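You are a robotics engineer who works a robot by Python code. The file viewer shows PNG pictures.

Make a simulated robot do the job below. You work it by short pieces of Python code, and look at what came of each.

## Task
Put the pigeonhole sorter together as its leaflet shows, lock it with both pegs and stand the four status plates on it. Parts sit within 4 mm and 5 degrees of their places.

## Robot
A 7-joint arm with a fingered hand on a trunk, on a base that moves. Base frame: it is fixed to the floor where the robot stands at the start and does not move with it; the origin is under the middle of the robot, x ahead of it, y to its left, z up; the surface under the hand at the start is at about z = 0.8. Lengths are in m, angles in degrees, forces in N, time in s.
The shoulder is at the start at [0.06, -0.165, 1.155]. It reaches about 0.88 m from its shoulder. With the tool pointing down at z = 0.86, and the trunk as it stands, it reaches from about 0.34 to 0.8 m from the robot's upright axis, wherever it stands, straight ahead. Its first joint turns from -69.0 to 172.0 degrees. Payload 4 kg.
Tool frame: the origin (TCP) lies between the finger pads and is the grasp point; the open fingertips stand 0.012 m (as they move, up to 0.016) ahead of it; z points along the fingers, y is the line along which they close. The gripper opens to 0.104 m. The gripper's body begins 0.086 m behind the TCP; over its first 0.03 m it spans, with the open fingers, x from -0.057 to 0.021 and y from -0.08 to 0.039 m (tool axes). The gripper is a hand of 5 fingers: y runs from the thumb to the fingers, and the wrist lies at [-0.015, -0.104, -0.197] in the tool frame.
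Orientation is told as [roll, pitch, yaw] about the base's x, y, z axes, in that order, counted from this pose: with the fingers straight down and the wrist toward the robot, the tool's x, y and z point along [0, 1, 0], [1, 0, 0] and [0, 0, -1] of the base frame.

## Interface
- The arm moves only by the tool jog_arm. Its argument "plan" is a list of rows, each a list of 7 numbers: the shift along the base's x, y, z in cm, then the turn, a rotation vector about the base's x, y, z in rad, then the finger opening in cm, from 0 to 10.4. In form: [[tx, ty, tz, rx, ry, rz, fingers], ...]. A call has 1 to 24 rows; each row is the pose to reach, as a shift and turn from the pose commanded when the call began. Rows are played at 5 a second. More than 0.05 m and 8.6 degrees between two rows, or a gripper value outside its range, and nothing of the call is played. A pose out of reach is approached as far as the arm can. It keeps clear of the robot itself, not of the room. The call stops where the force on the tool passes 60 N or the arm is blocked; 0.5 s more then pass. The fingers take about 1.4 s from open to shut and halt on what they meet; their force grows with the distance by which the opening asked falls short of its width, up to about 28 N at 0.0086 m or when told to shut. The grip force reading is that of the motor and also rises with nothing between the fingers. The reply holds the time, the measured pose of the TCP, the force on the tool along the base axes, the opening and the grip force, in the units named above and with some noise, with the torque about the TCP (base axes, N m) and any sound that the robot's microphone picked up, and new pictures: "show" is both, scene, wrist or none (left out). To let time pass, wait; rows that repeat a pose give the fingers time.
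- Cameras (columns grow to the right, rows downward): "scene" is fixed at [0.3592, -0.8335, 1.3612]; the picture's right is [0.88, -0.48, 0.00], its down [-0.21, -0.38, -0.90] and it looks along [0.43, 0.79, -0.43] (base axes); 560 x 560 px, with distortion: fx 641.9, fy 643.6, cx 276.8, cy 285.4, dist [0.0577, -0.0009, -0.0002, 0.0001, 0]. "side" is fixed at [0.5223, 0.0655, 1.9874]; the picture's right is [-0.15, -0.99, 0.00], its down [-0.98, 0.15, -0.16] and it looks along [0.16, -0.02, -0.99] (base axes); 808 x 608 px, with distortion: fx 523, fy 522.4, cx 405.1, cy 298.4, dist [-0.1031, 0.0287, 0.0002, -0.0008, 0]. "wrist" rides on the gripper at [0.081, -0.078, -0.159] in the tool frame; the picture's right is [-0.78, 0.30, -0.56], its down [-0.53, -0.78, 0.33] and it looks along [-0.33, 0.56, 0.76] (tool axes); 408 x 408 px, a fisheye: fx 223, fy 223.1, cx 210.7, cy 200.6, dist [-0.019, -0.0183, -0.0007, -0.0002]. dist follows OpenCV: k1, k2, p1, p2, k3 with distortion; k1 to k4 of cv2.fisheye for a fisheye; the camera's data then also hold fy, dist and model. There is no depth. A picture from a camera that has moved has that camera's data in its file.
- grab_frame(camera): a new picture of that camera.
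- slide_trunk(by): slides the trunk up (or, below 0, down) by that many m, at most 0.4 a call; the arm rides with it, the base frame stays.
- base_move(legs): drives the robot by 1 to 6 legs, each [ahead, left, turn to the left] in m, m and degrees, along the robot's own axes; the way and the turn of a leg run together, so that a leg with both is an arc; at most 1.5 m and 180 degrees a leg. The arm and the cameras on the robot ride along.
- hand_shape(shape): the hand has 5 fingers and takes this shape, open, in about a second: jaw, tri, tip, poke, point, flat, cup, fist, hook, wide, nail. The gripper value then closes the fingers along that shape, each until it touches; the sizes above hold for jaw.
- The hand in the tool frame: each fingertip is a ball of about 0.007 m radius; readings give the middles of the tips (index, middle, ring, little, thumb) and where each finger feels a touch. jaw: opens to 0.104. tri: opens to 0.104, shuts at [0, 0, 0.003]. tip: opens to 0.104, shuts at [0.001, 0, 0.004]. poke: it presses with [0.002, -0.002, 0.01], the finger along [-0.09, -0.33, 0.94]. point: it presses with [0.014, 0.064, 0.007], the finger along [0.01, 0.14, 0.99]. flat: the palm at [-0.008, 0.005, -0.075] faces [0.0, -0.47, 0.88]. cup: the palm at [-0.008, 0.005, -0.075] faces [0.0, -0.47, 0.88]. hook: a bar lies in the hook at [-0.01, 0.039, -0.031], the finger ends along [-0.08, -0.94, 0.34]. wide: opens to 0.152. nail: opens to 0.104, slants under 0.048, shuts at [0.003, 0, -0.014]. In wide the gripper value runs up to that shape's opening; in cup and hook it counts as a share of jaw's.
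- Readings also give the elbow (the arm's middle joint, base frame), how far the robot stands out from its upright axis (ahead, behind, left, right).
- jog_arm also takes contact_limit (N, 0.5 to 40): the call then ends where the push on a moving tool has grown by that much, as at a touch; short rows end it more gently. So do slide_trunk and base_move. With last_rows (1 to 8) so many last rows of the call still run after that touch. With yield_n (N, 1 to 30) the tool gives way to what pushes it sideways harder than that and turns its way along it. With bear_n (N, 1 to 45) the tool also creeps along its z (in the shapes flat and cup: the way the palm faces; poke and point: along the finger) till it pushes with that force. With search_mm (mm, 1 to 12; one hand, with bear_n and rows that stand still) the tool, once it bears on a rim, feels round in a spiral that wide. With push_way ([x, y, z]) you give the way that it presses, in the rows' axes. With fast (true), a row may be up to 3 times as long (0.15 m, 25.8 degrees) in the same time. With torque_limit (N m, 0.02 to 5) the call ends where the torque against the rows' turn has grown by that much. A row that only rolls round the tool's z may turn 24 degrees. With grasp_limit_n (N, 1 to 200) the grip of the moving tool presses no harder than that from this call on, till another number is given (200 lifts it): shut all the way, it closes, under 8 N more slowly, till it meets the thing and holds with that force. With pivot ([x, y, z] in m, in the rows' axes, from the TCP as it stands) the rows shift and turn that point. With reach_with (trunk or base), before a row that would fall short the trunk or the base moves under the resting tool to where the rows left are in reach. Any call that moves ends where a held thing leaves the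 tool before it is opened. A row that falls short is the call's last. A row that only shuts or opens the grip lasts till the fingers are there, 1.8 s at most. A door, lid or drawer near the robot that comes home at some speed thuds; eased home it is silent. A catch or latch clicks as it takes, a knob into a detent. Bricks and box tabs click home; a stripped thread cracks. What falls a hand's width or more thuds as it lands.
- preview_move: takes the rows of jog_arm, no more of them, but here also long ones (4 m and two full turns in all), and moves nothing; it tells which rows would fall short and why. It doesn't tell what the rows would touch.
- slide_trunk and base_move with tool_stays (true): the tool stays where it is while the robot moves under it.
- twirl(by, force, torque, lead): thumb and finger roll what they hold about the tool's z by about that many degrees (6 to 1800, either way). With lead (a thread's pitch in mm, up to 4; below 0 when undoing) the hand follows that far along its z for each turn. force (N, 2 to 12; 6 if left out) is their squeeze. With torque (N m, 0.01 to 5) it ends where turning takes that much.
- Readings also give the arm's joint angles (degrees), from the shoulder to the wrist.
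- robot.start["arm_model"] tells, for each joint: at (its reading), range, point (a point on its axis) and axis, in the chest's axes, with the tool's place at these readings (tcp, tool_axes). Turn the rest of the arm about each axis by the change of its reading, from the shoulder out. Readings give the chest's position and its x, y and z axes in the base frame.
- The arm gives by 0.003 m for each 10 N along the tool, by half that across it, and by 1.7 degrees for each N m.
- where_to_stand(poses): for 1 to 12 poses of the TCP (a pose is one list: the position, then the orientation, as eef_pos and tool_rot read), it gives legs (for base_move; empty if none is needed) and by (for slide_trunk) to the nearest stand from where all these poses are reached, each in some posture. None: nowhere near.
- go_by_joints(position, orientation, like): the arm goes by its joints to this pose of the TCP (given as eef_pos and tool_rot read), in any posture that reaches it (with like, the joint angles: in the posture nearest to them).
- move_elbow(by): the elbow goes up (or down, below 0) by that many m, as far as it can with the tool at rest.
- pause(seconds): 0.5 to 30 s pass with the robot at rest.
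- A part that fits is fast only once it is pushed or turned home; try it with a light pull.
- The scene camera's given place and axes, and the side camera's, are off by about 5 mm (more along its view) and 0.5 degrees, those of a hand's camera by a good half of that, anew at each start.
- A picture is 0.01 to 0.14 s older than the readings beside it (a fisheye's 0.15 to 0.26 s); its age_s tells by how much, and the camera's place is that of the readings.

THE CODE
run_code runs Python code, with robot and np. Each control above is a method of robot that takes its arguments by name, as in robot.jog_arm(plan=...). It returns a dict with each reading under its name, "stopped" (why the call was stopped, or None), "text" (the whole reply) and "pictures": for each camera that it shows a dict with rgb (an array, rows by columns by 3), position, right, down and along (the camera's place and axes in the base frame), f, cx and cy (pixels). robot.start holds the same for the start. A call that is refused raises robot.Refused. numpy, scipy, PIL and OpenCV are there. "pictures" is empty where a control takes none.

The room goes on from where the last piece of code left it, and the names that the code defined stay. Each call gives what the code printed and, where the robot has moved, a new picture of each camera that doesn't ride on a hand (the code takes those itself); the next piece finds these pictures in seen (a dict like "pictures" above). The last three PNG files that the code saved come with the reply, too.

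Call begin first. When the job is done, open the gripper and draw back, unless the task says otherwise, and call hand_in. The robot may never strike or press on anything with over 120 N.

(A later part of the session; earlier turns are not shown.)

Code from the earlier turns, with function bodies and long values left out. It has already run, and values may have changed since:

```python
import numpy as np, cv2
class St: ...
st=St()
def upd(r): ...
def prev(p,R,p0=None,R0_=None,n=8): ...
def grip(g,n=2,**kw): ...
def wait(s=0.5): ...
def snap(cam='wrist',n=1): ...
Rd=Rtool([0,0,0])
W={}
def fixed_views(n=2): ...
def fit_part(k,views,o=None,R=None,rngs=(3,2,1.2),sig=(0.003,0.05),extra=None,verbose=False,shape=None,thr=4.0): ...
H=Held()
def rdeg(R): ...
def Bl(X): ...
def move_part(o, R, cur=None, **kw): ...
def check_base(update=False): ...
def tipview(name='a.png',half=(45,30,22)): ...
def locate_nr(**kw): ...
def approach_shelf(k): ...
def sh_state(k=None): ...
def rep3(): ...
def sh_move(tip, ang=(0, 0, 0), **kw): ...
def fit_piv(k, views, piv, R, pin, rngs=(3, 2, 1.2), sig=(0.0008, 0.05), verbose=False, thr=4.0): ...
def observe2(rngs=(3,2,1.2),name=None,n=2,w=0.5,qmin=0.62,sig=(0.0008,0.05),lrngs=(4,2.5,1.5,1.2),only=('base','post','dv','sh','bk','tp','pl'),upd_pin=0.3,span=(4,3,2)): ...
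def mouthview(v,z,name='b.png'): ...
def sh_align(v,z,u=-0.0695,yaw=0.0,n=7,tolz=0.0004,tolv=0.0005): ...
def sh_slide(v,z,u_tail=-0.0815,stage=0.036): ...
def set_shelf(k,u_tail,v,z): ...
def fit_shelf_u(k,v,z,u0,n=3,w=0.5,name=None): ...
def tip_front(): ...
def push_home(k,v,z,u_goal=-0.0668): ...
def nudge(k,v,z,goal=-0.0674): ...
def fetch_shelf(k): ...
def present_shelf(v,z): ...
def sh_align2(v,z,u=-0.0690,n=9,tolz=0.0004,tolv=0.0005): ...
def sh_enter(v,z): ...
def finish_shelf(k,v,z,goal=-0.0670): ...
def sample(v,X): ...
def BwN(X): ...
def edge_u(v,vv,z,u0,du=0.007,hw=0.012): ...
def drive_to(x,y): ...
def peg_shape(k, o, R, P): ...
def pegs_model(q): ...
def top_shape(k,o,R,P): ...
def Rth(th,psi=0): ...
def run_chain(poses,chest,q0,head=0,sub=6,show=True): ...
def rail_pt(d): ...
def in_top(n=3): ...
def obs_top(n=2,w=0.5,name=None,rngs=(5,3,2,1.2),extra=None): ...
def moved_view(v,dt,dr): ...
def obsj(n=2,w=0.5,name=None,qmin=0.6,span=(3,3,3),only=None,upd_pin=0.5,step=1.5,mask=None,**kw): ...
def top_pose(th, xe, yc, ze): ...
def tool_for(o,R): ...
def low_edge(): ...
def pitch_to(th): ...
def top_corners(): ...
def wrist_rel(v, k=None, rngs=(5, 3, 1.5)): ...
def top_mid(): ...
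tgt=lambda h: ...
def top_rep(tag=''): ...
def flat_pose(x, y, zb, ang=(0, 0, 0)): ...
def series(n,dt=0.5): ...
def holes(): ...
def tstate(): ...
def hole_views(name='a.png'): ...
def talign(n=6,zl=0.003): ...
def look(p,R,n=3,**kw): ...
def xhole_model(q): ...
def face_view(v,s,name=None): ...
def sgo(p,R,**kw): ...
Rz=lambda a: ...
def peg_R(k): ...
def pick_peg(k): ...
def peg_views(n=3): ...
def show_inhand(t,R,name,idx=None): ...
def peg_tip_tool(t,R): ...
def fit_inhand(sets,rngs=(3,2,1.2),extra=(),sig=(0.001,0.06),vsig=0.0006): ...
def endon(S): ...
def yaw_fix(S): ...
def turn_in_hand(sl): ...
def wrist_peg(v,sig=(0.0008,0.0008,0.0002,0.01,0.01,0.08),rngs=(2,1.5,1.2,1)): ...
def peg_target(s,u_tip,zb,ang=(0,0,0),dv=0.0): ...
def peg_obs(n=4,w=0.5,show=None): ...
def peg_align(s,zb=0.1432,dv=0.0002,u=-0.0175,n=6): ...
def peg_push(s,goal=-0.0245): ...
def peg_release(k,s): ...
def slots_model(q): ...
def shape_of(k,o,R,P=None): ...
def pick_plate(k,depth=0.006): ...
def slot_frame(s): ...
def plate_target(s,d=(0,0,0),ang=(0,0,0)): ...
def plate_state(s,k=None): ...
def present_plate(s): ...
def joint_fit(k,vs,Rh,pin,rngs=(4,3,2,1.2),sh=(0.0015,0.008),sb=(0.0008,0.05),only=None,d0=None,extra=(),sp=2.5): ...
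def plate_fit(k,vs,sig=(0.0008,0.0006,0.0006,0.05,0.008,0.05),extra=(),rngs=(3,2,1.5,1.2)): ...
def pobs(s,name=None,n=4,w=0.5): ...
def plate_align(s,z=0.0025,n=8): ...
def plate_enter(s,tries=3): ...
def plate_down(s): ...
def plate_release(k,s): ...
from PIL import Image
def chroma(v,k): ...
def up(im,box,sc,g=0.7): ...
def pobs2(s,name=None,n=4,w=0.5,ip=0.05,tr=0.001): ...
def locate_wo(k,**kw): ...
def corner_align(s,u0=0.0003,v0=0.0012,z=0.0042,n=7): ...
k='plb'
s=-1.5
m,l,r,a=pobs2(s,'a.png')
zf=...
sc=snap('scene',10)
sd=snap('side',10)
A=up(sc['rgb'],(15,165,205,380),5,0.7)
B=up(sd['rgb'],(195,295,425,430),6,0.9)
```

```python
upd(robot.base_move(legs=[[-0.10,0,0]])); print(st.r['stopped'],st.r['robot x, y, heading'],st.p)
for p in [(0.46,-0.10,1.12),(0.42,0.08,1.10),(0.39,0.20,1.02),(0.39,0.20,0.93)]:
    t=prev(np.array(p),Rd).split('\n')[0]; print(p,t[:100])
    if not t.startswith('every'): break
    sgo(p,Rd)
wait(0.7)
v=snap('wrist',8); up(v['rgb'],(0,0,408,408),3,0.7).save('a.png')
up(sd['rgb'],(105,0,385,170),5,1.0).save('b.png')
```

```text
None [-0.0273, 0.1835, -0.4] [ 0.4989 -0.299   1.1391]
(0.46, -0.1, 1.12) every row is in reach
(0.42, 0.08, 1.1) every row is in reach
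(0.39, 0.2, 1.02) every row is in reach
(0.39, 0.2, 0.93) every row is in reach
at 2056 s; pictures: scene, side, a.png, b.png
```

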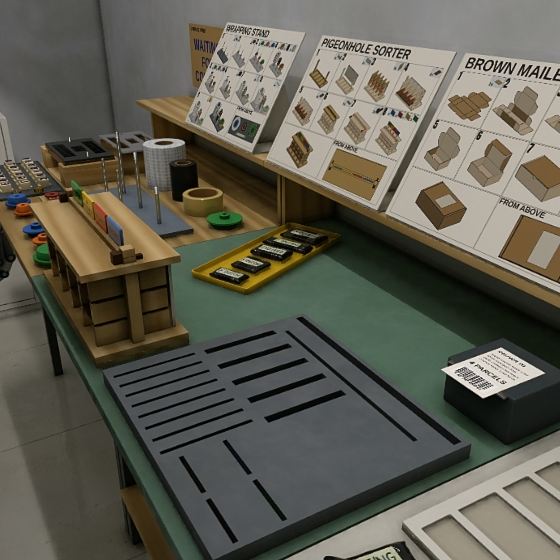

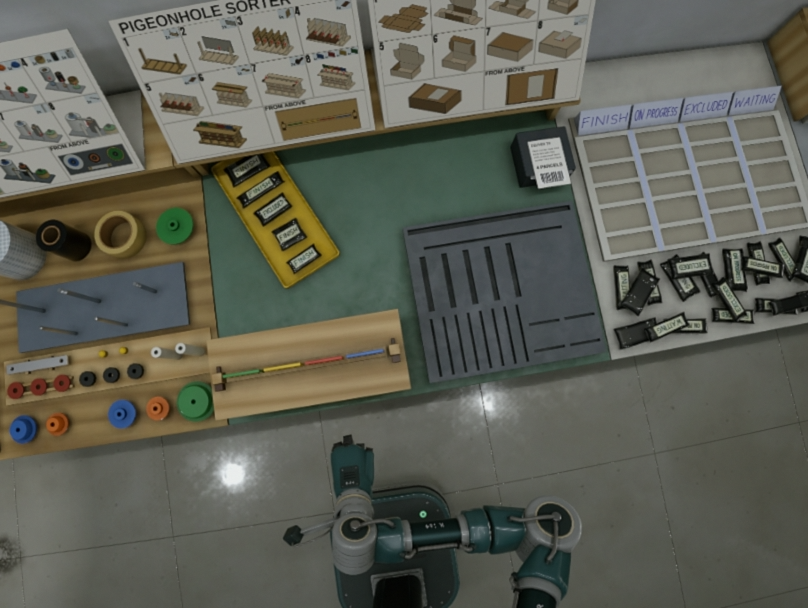

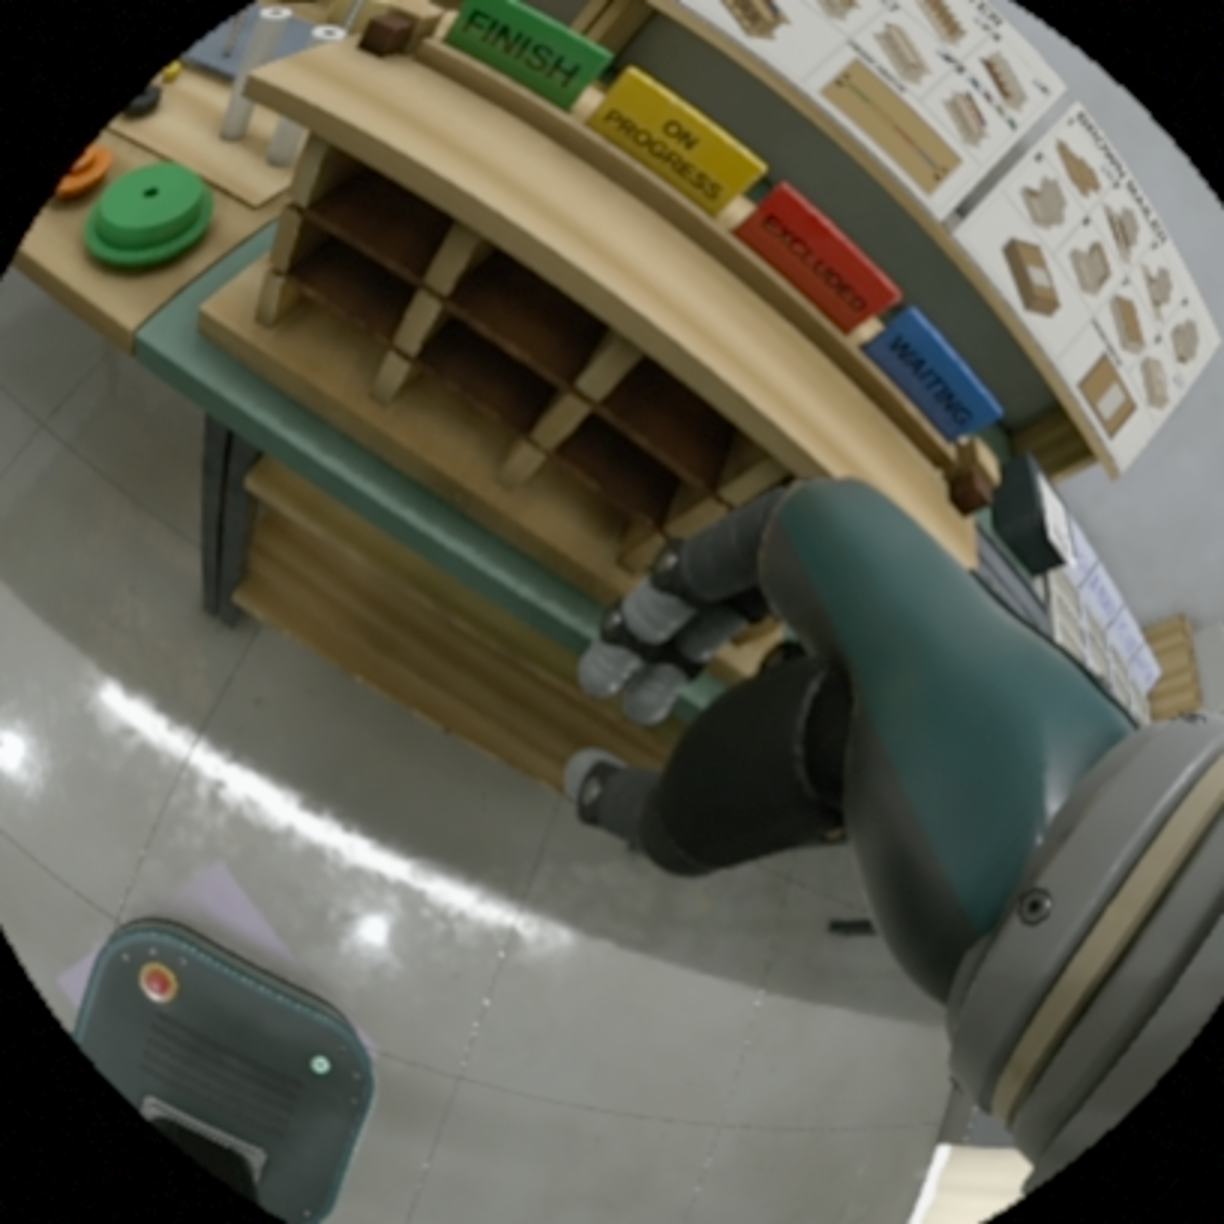

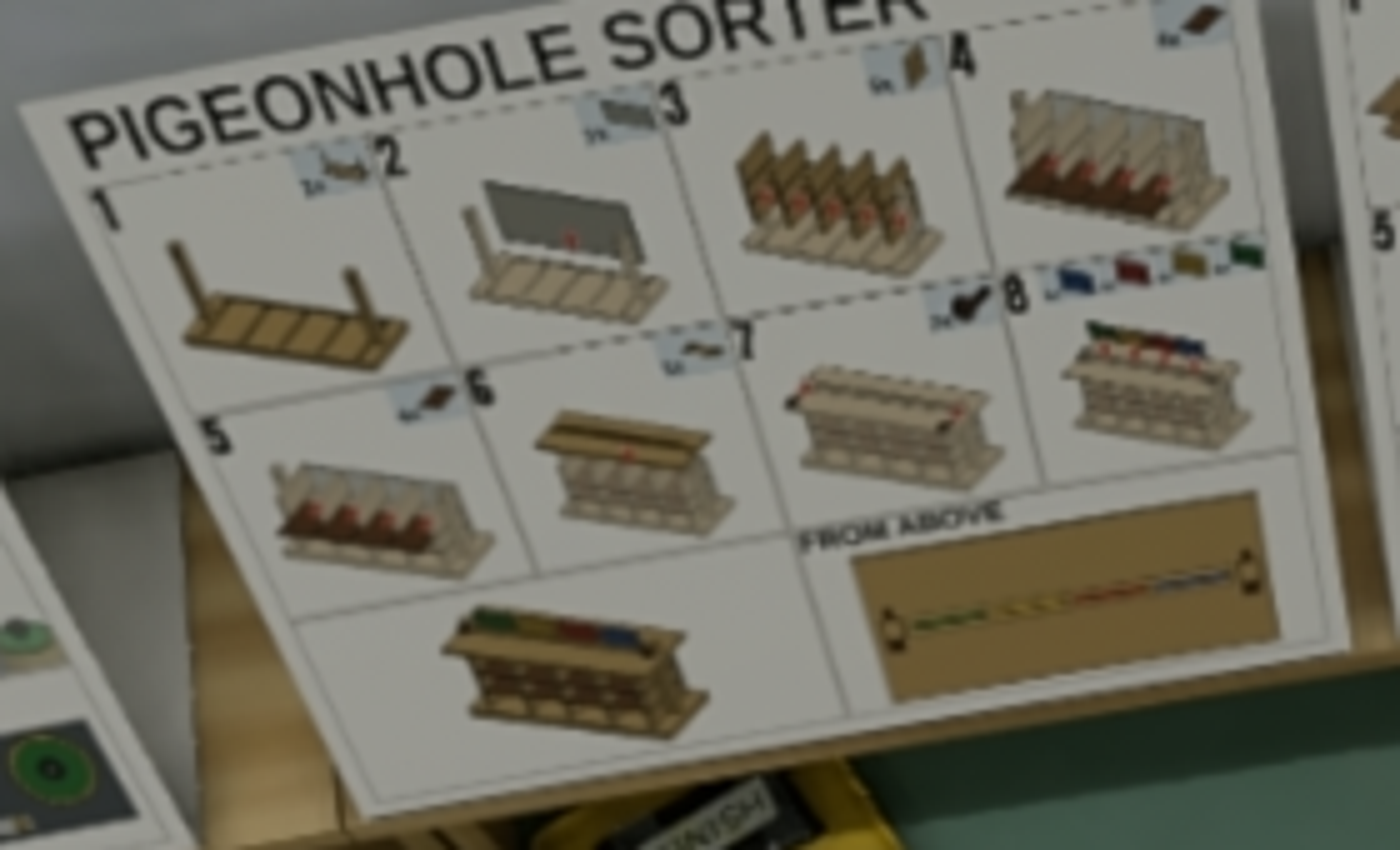

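```python
import cv2
K=np.array([[223,0,210.7],[0,223.1,200.6],[0,0,1]]); D=np.array([-0.019,-0.0183,-0.0007,-0.0002])
u=cv2.fisheye.undistortPoints(np.array([[[851/3,927/3]]]),K,D)[0,0]
d=np.array(v['right'])*u[0]+np.array(v['down'])*u[1]+np.array(v['along']); P0=np.array(v['position']); print('floor point',P0+d*(-P0[2]/d[2]))
sgo((0.39,0.07,0.93),Rd); wait(0.7)
v2=snap('wrist',8); up(v2['rgb'],(0,0,408,408),3,0.7).save('a.png')
p0=robot.start['pictures']; print(p0.keys())
sd2=snap('side',6); sc2=snap('scene',6)
ims=[]
for cam,now in (('side',sd2),('scene',sc2)):
    if cam in p0:
        a=np.asarray(p0[cam]['rgb']); b=np.asarray(now['rgb']).astype(np.uint8)
        Image.fromarray(np.hstack([a,b])).save('b.png' if cam=='side' else 'c.png')
```

```text
floor point [ 0.667  -1.0909  0.    ]
dict_keys(['scene', 'wrist', 'side'])
at 2058 s; pictures: scene, side, a.png, b.png, c.png
```

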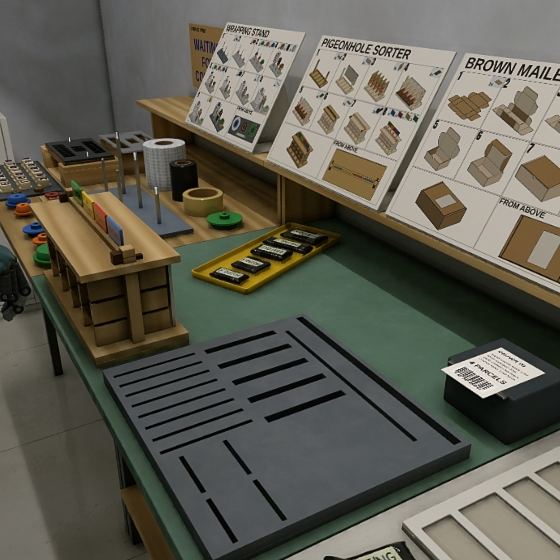

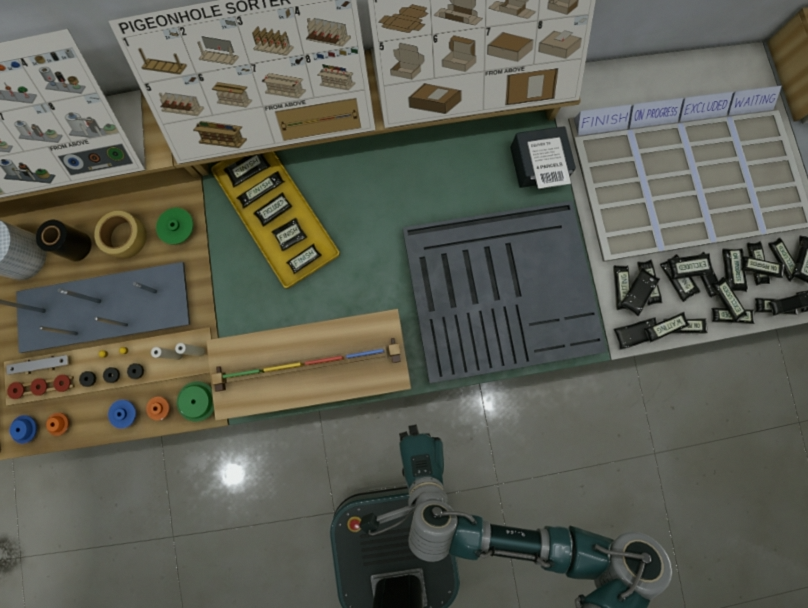

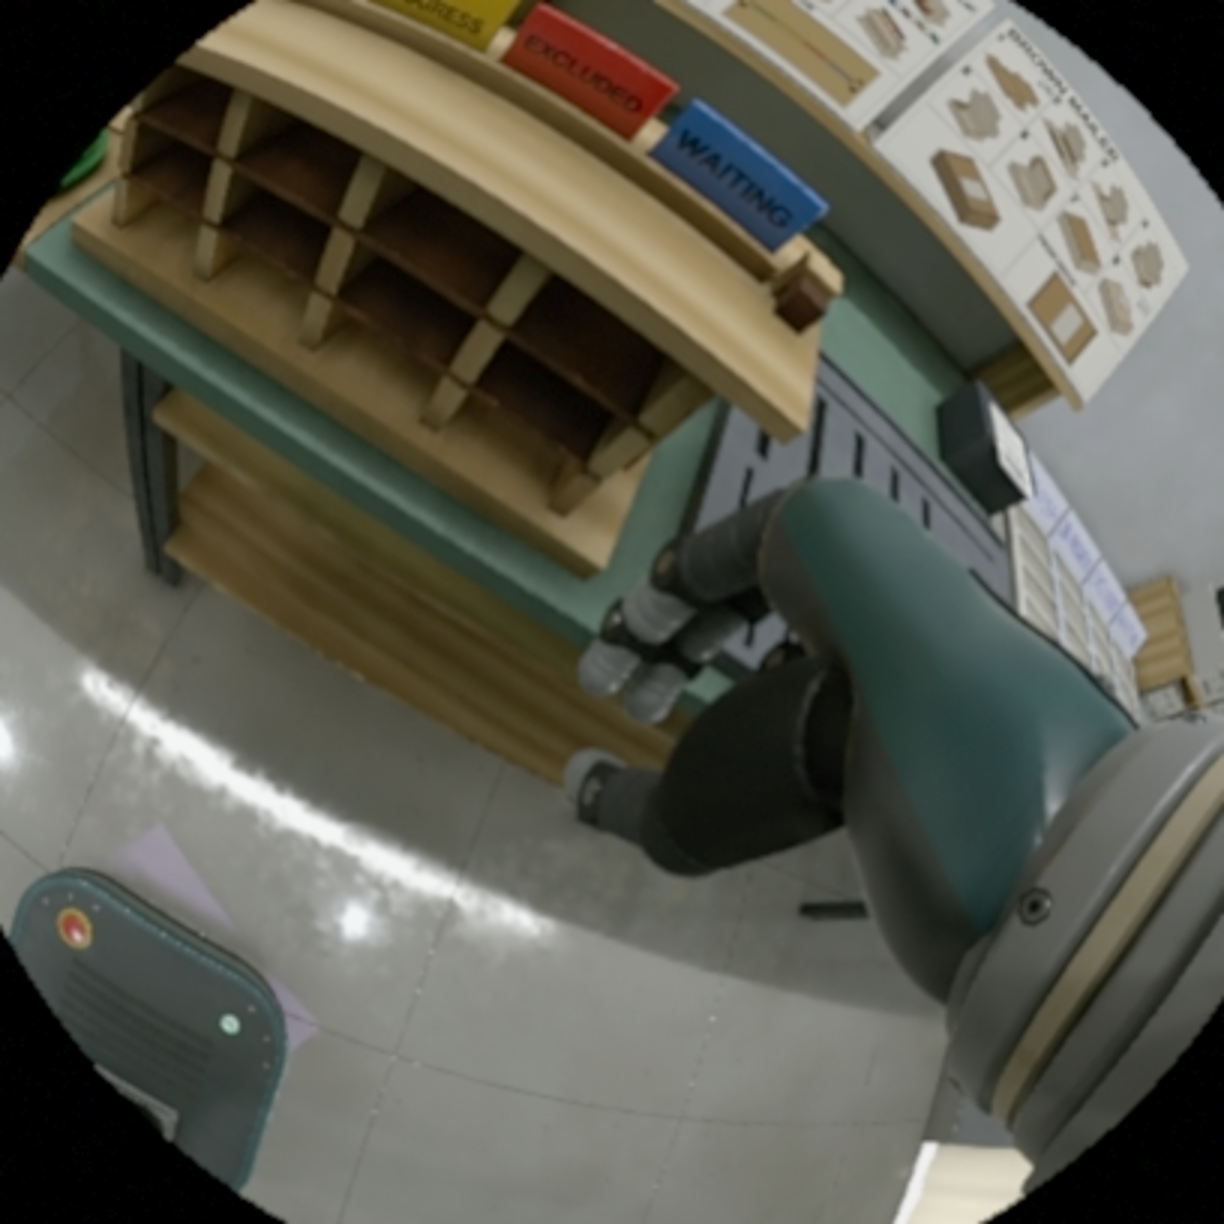

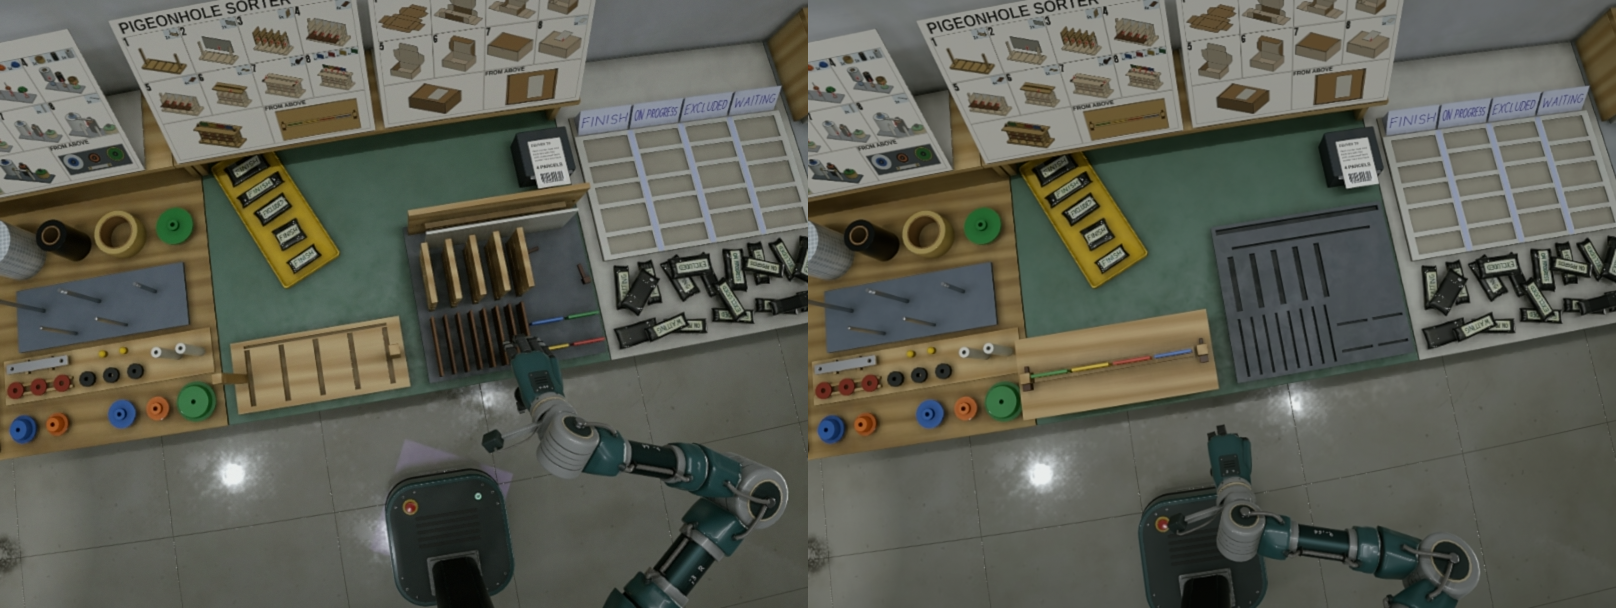

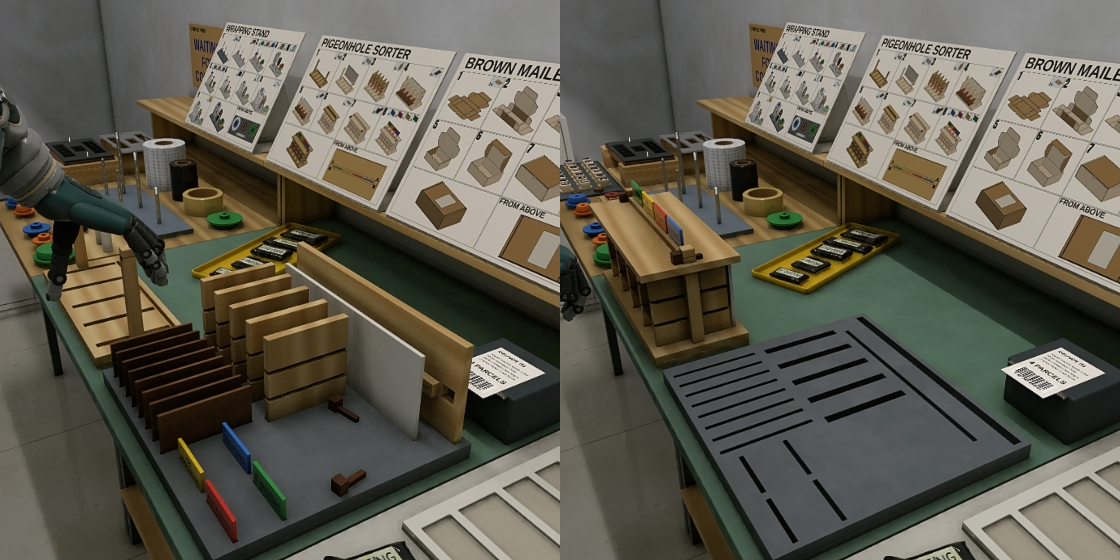

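```python
sgo((0.38,-0.05,1.02),Rd); grip(9.0,n=4); wait(1.0)
print(st.p,st.r['grip_width'],st.r.get('touch'),st.r['mean force'])
vs=fixed_views(6)
for kk,ss in (('plg',1.5),('ply',0.5),('plr',-0.5),('plb',-1.5)):
    o,R=fit_part(kk,vs,rngs=(2.5,1.5,1.2),sig=(0.002,0.04)); c_,Rs=slot_frame(ss); print(kk,(Rs.T@(o-c_)*1000).round(1),rdeg(Rs.T@R))
```

```text
[ 0.3779 -0.051   1.0188] 0.0892 None [-0.07, 0.07, -0.04]
plg [ 1.1  1.  32.4] [-0.08  0.18 -0.5 ]
ply [ 0.9  0.3 32.5] [-0.24 -0.34 -0.24]
plr [ 0.6 -0.1 31.6] [-0.3  -0.08 -0.79]
plb [ 0.4 -0.3 32.2] [-0.51  0.27 -0.04]
at 2063 s; pictures: scene, side
```

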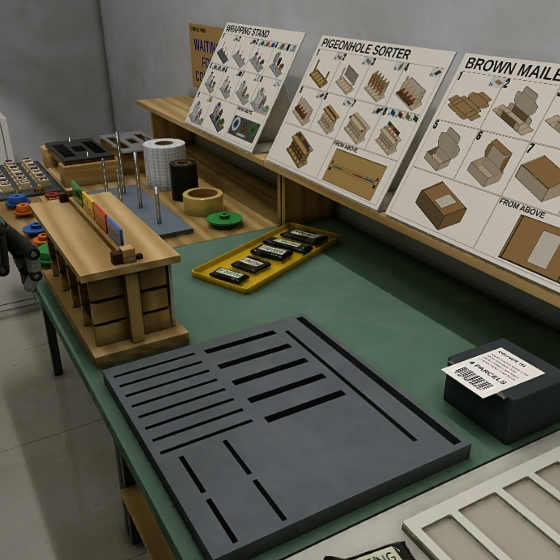

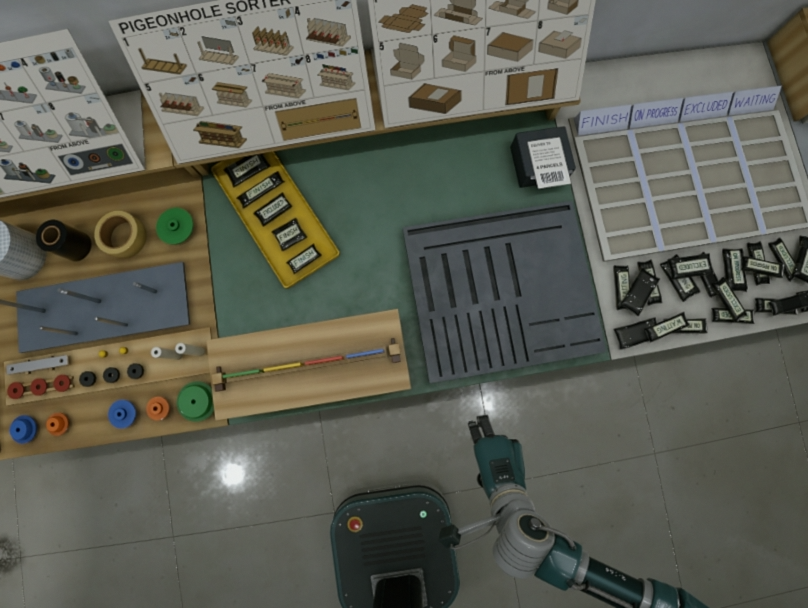

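Request:
hand_in()

```text
Handed in.
```

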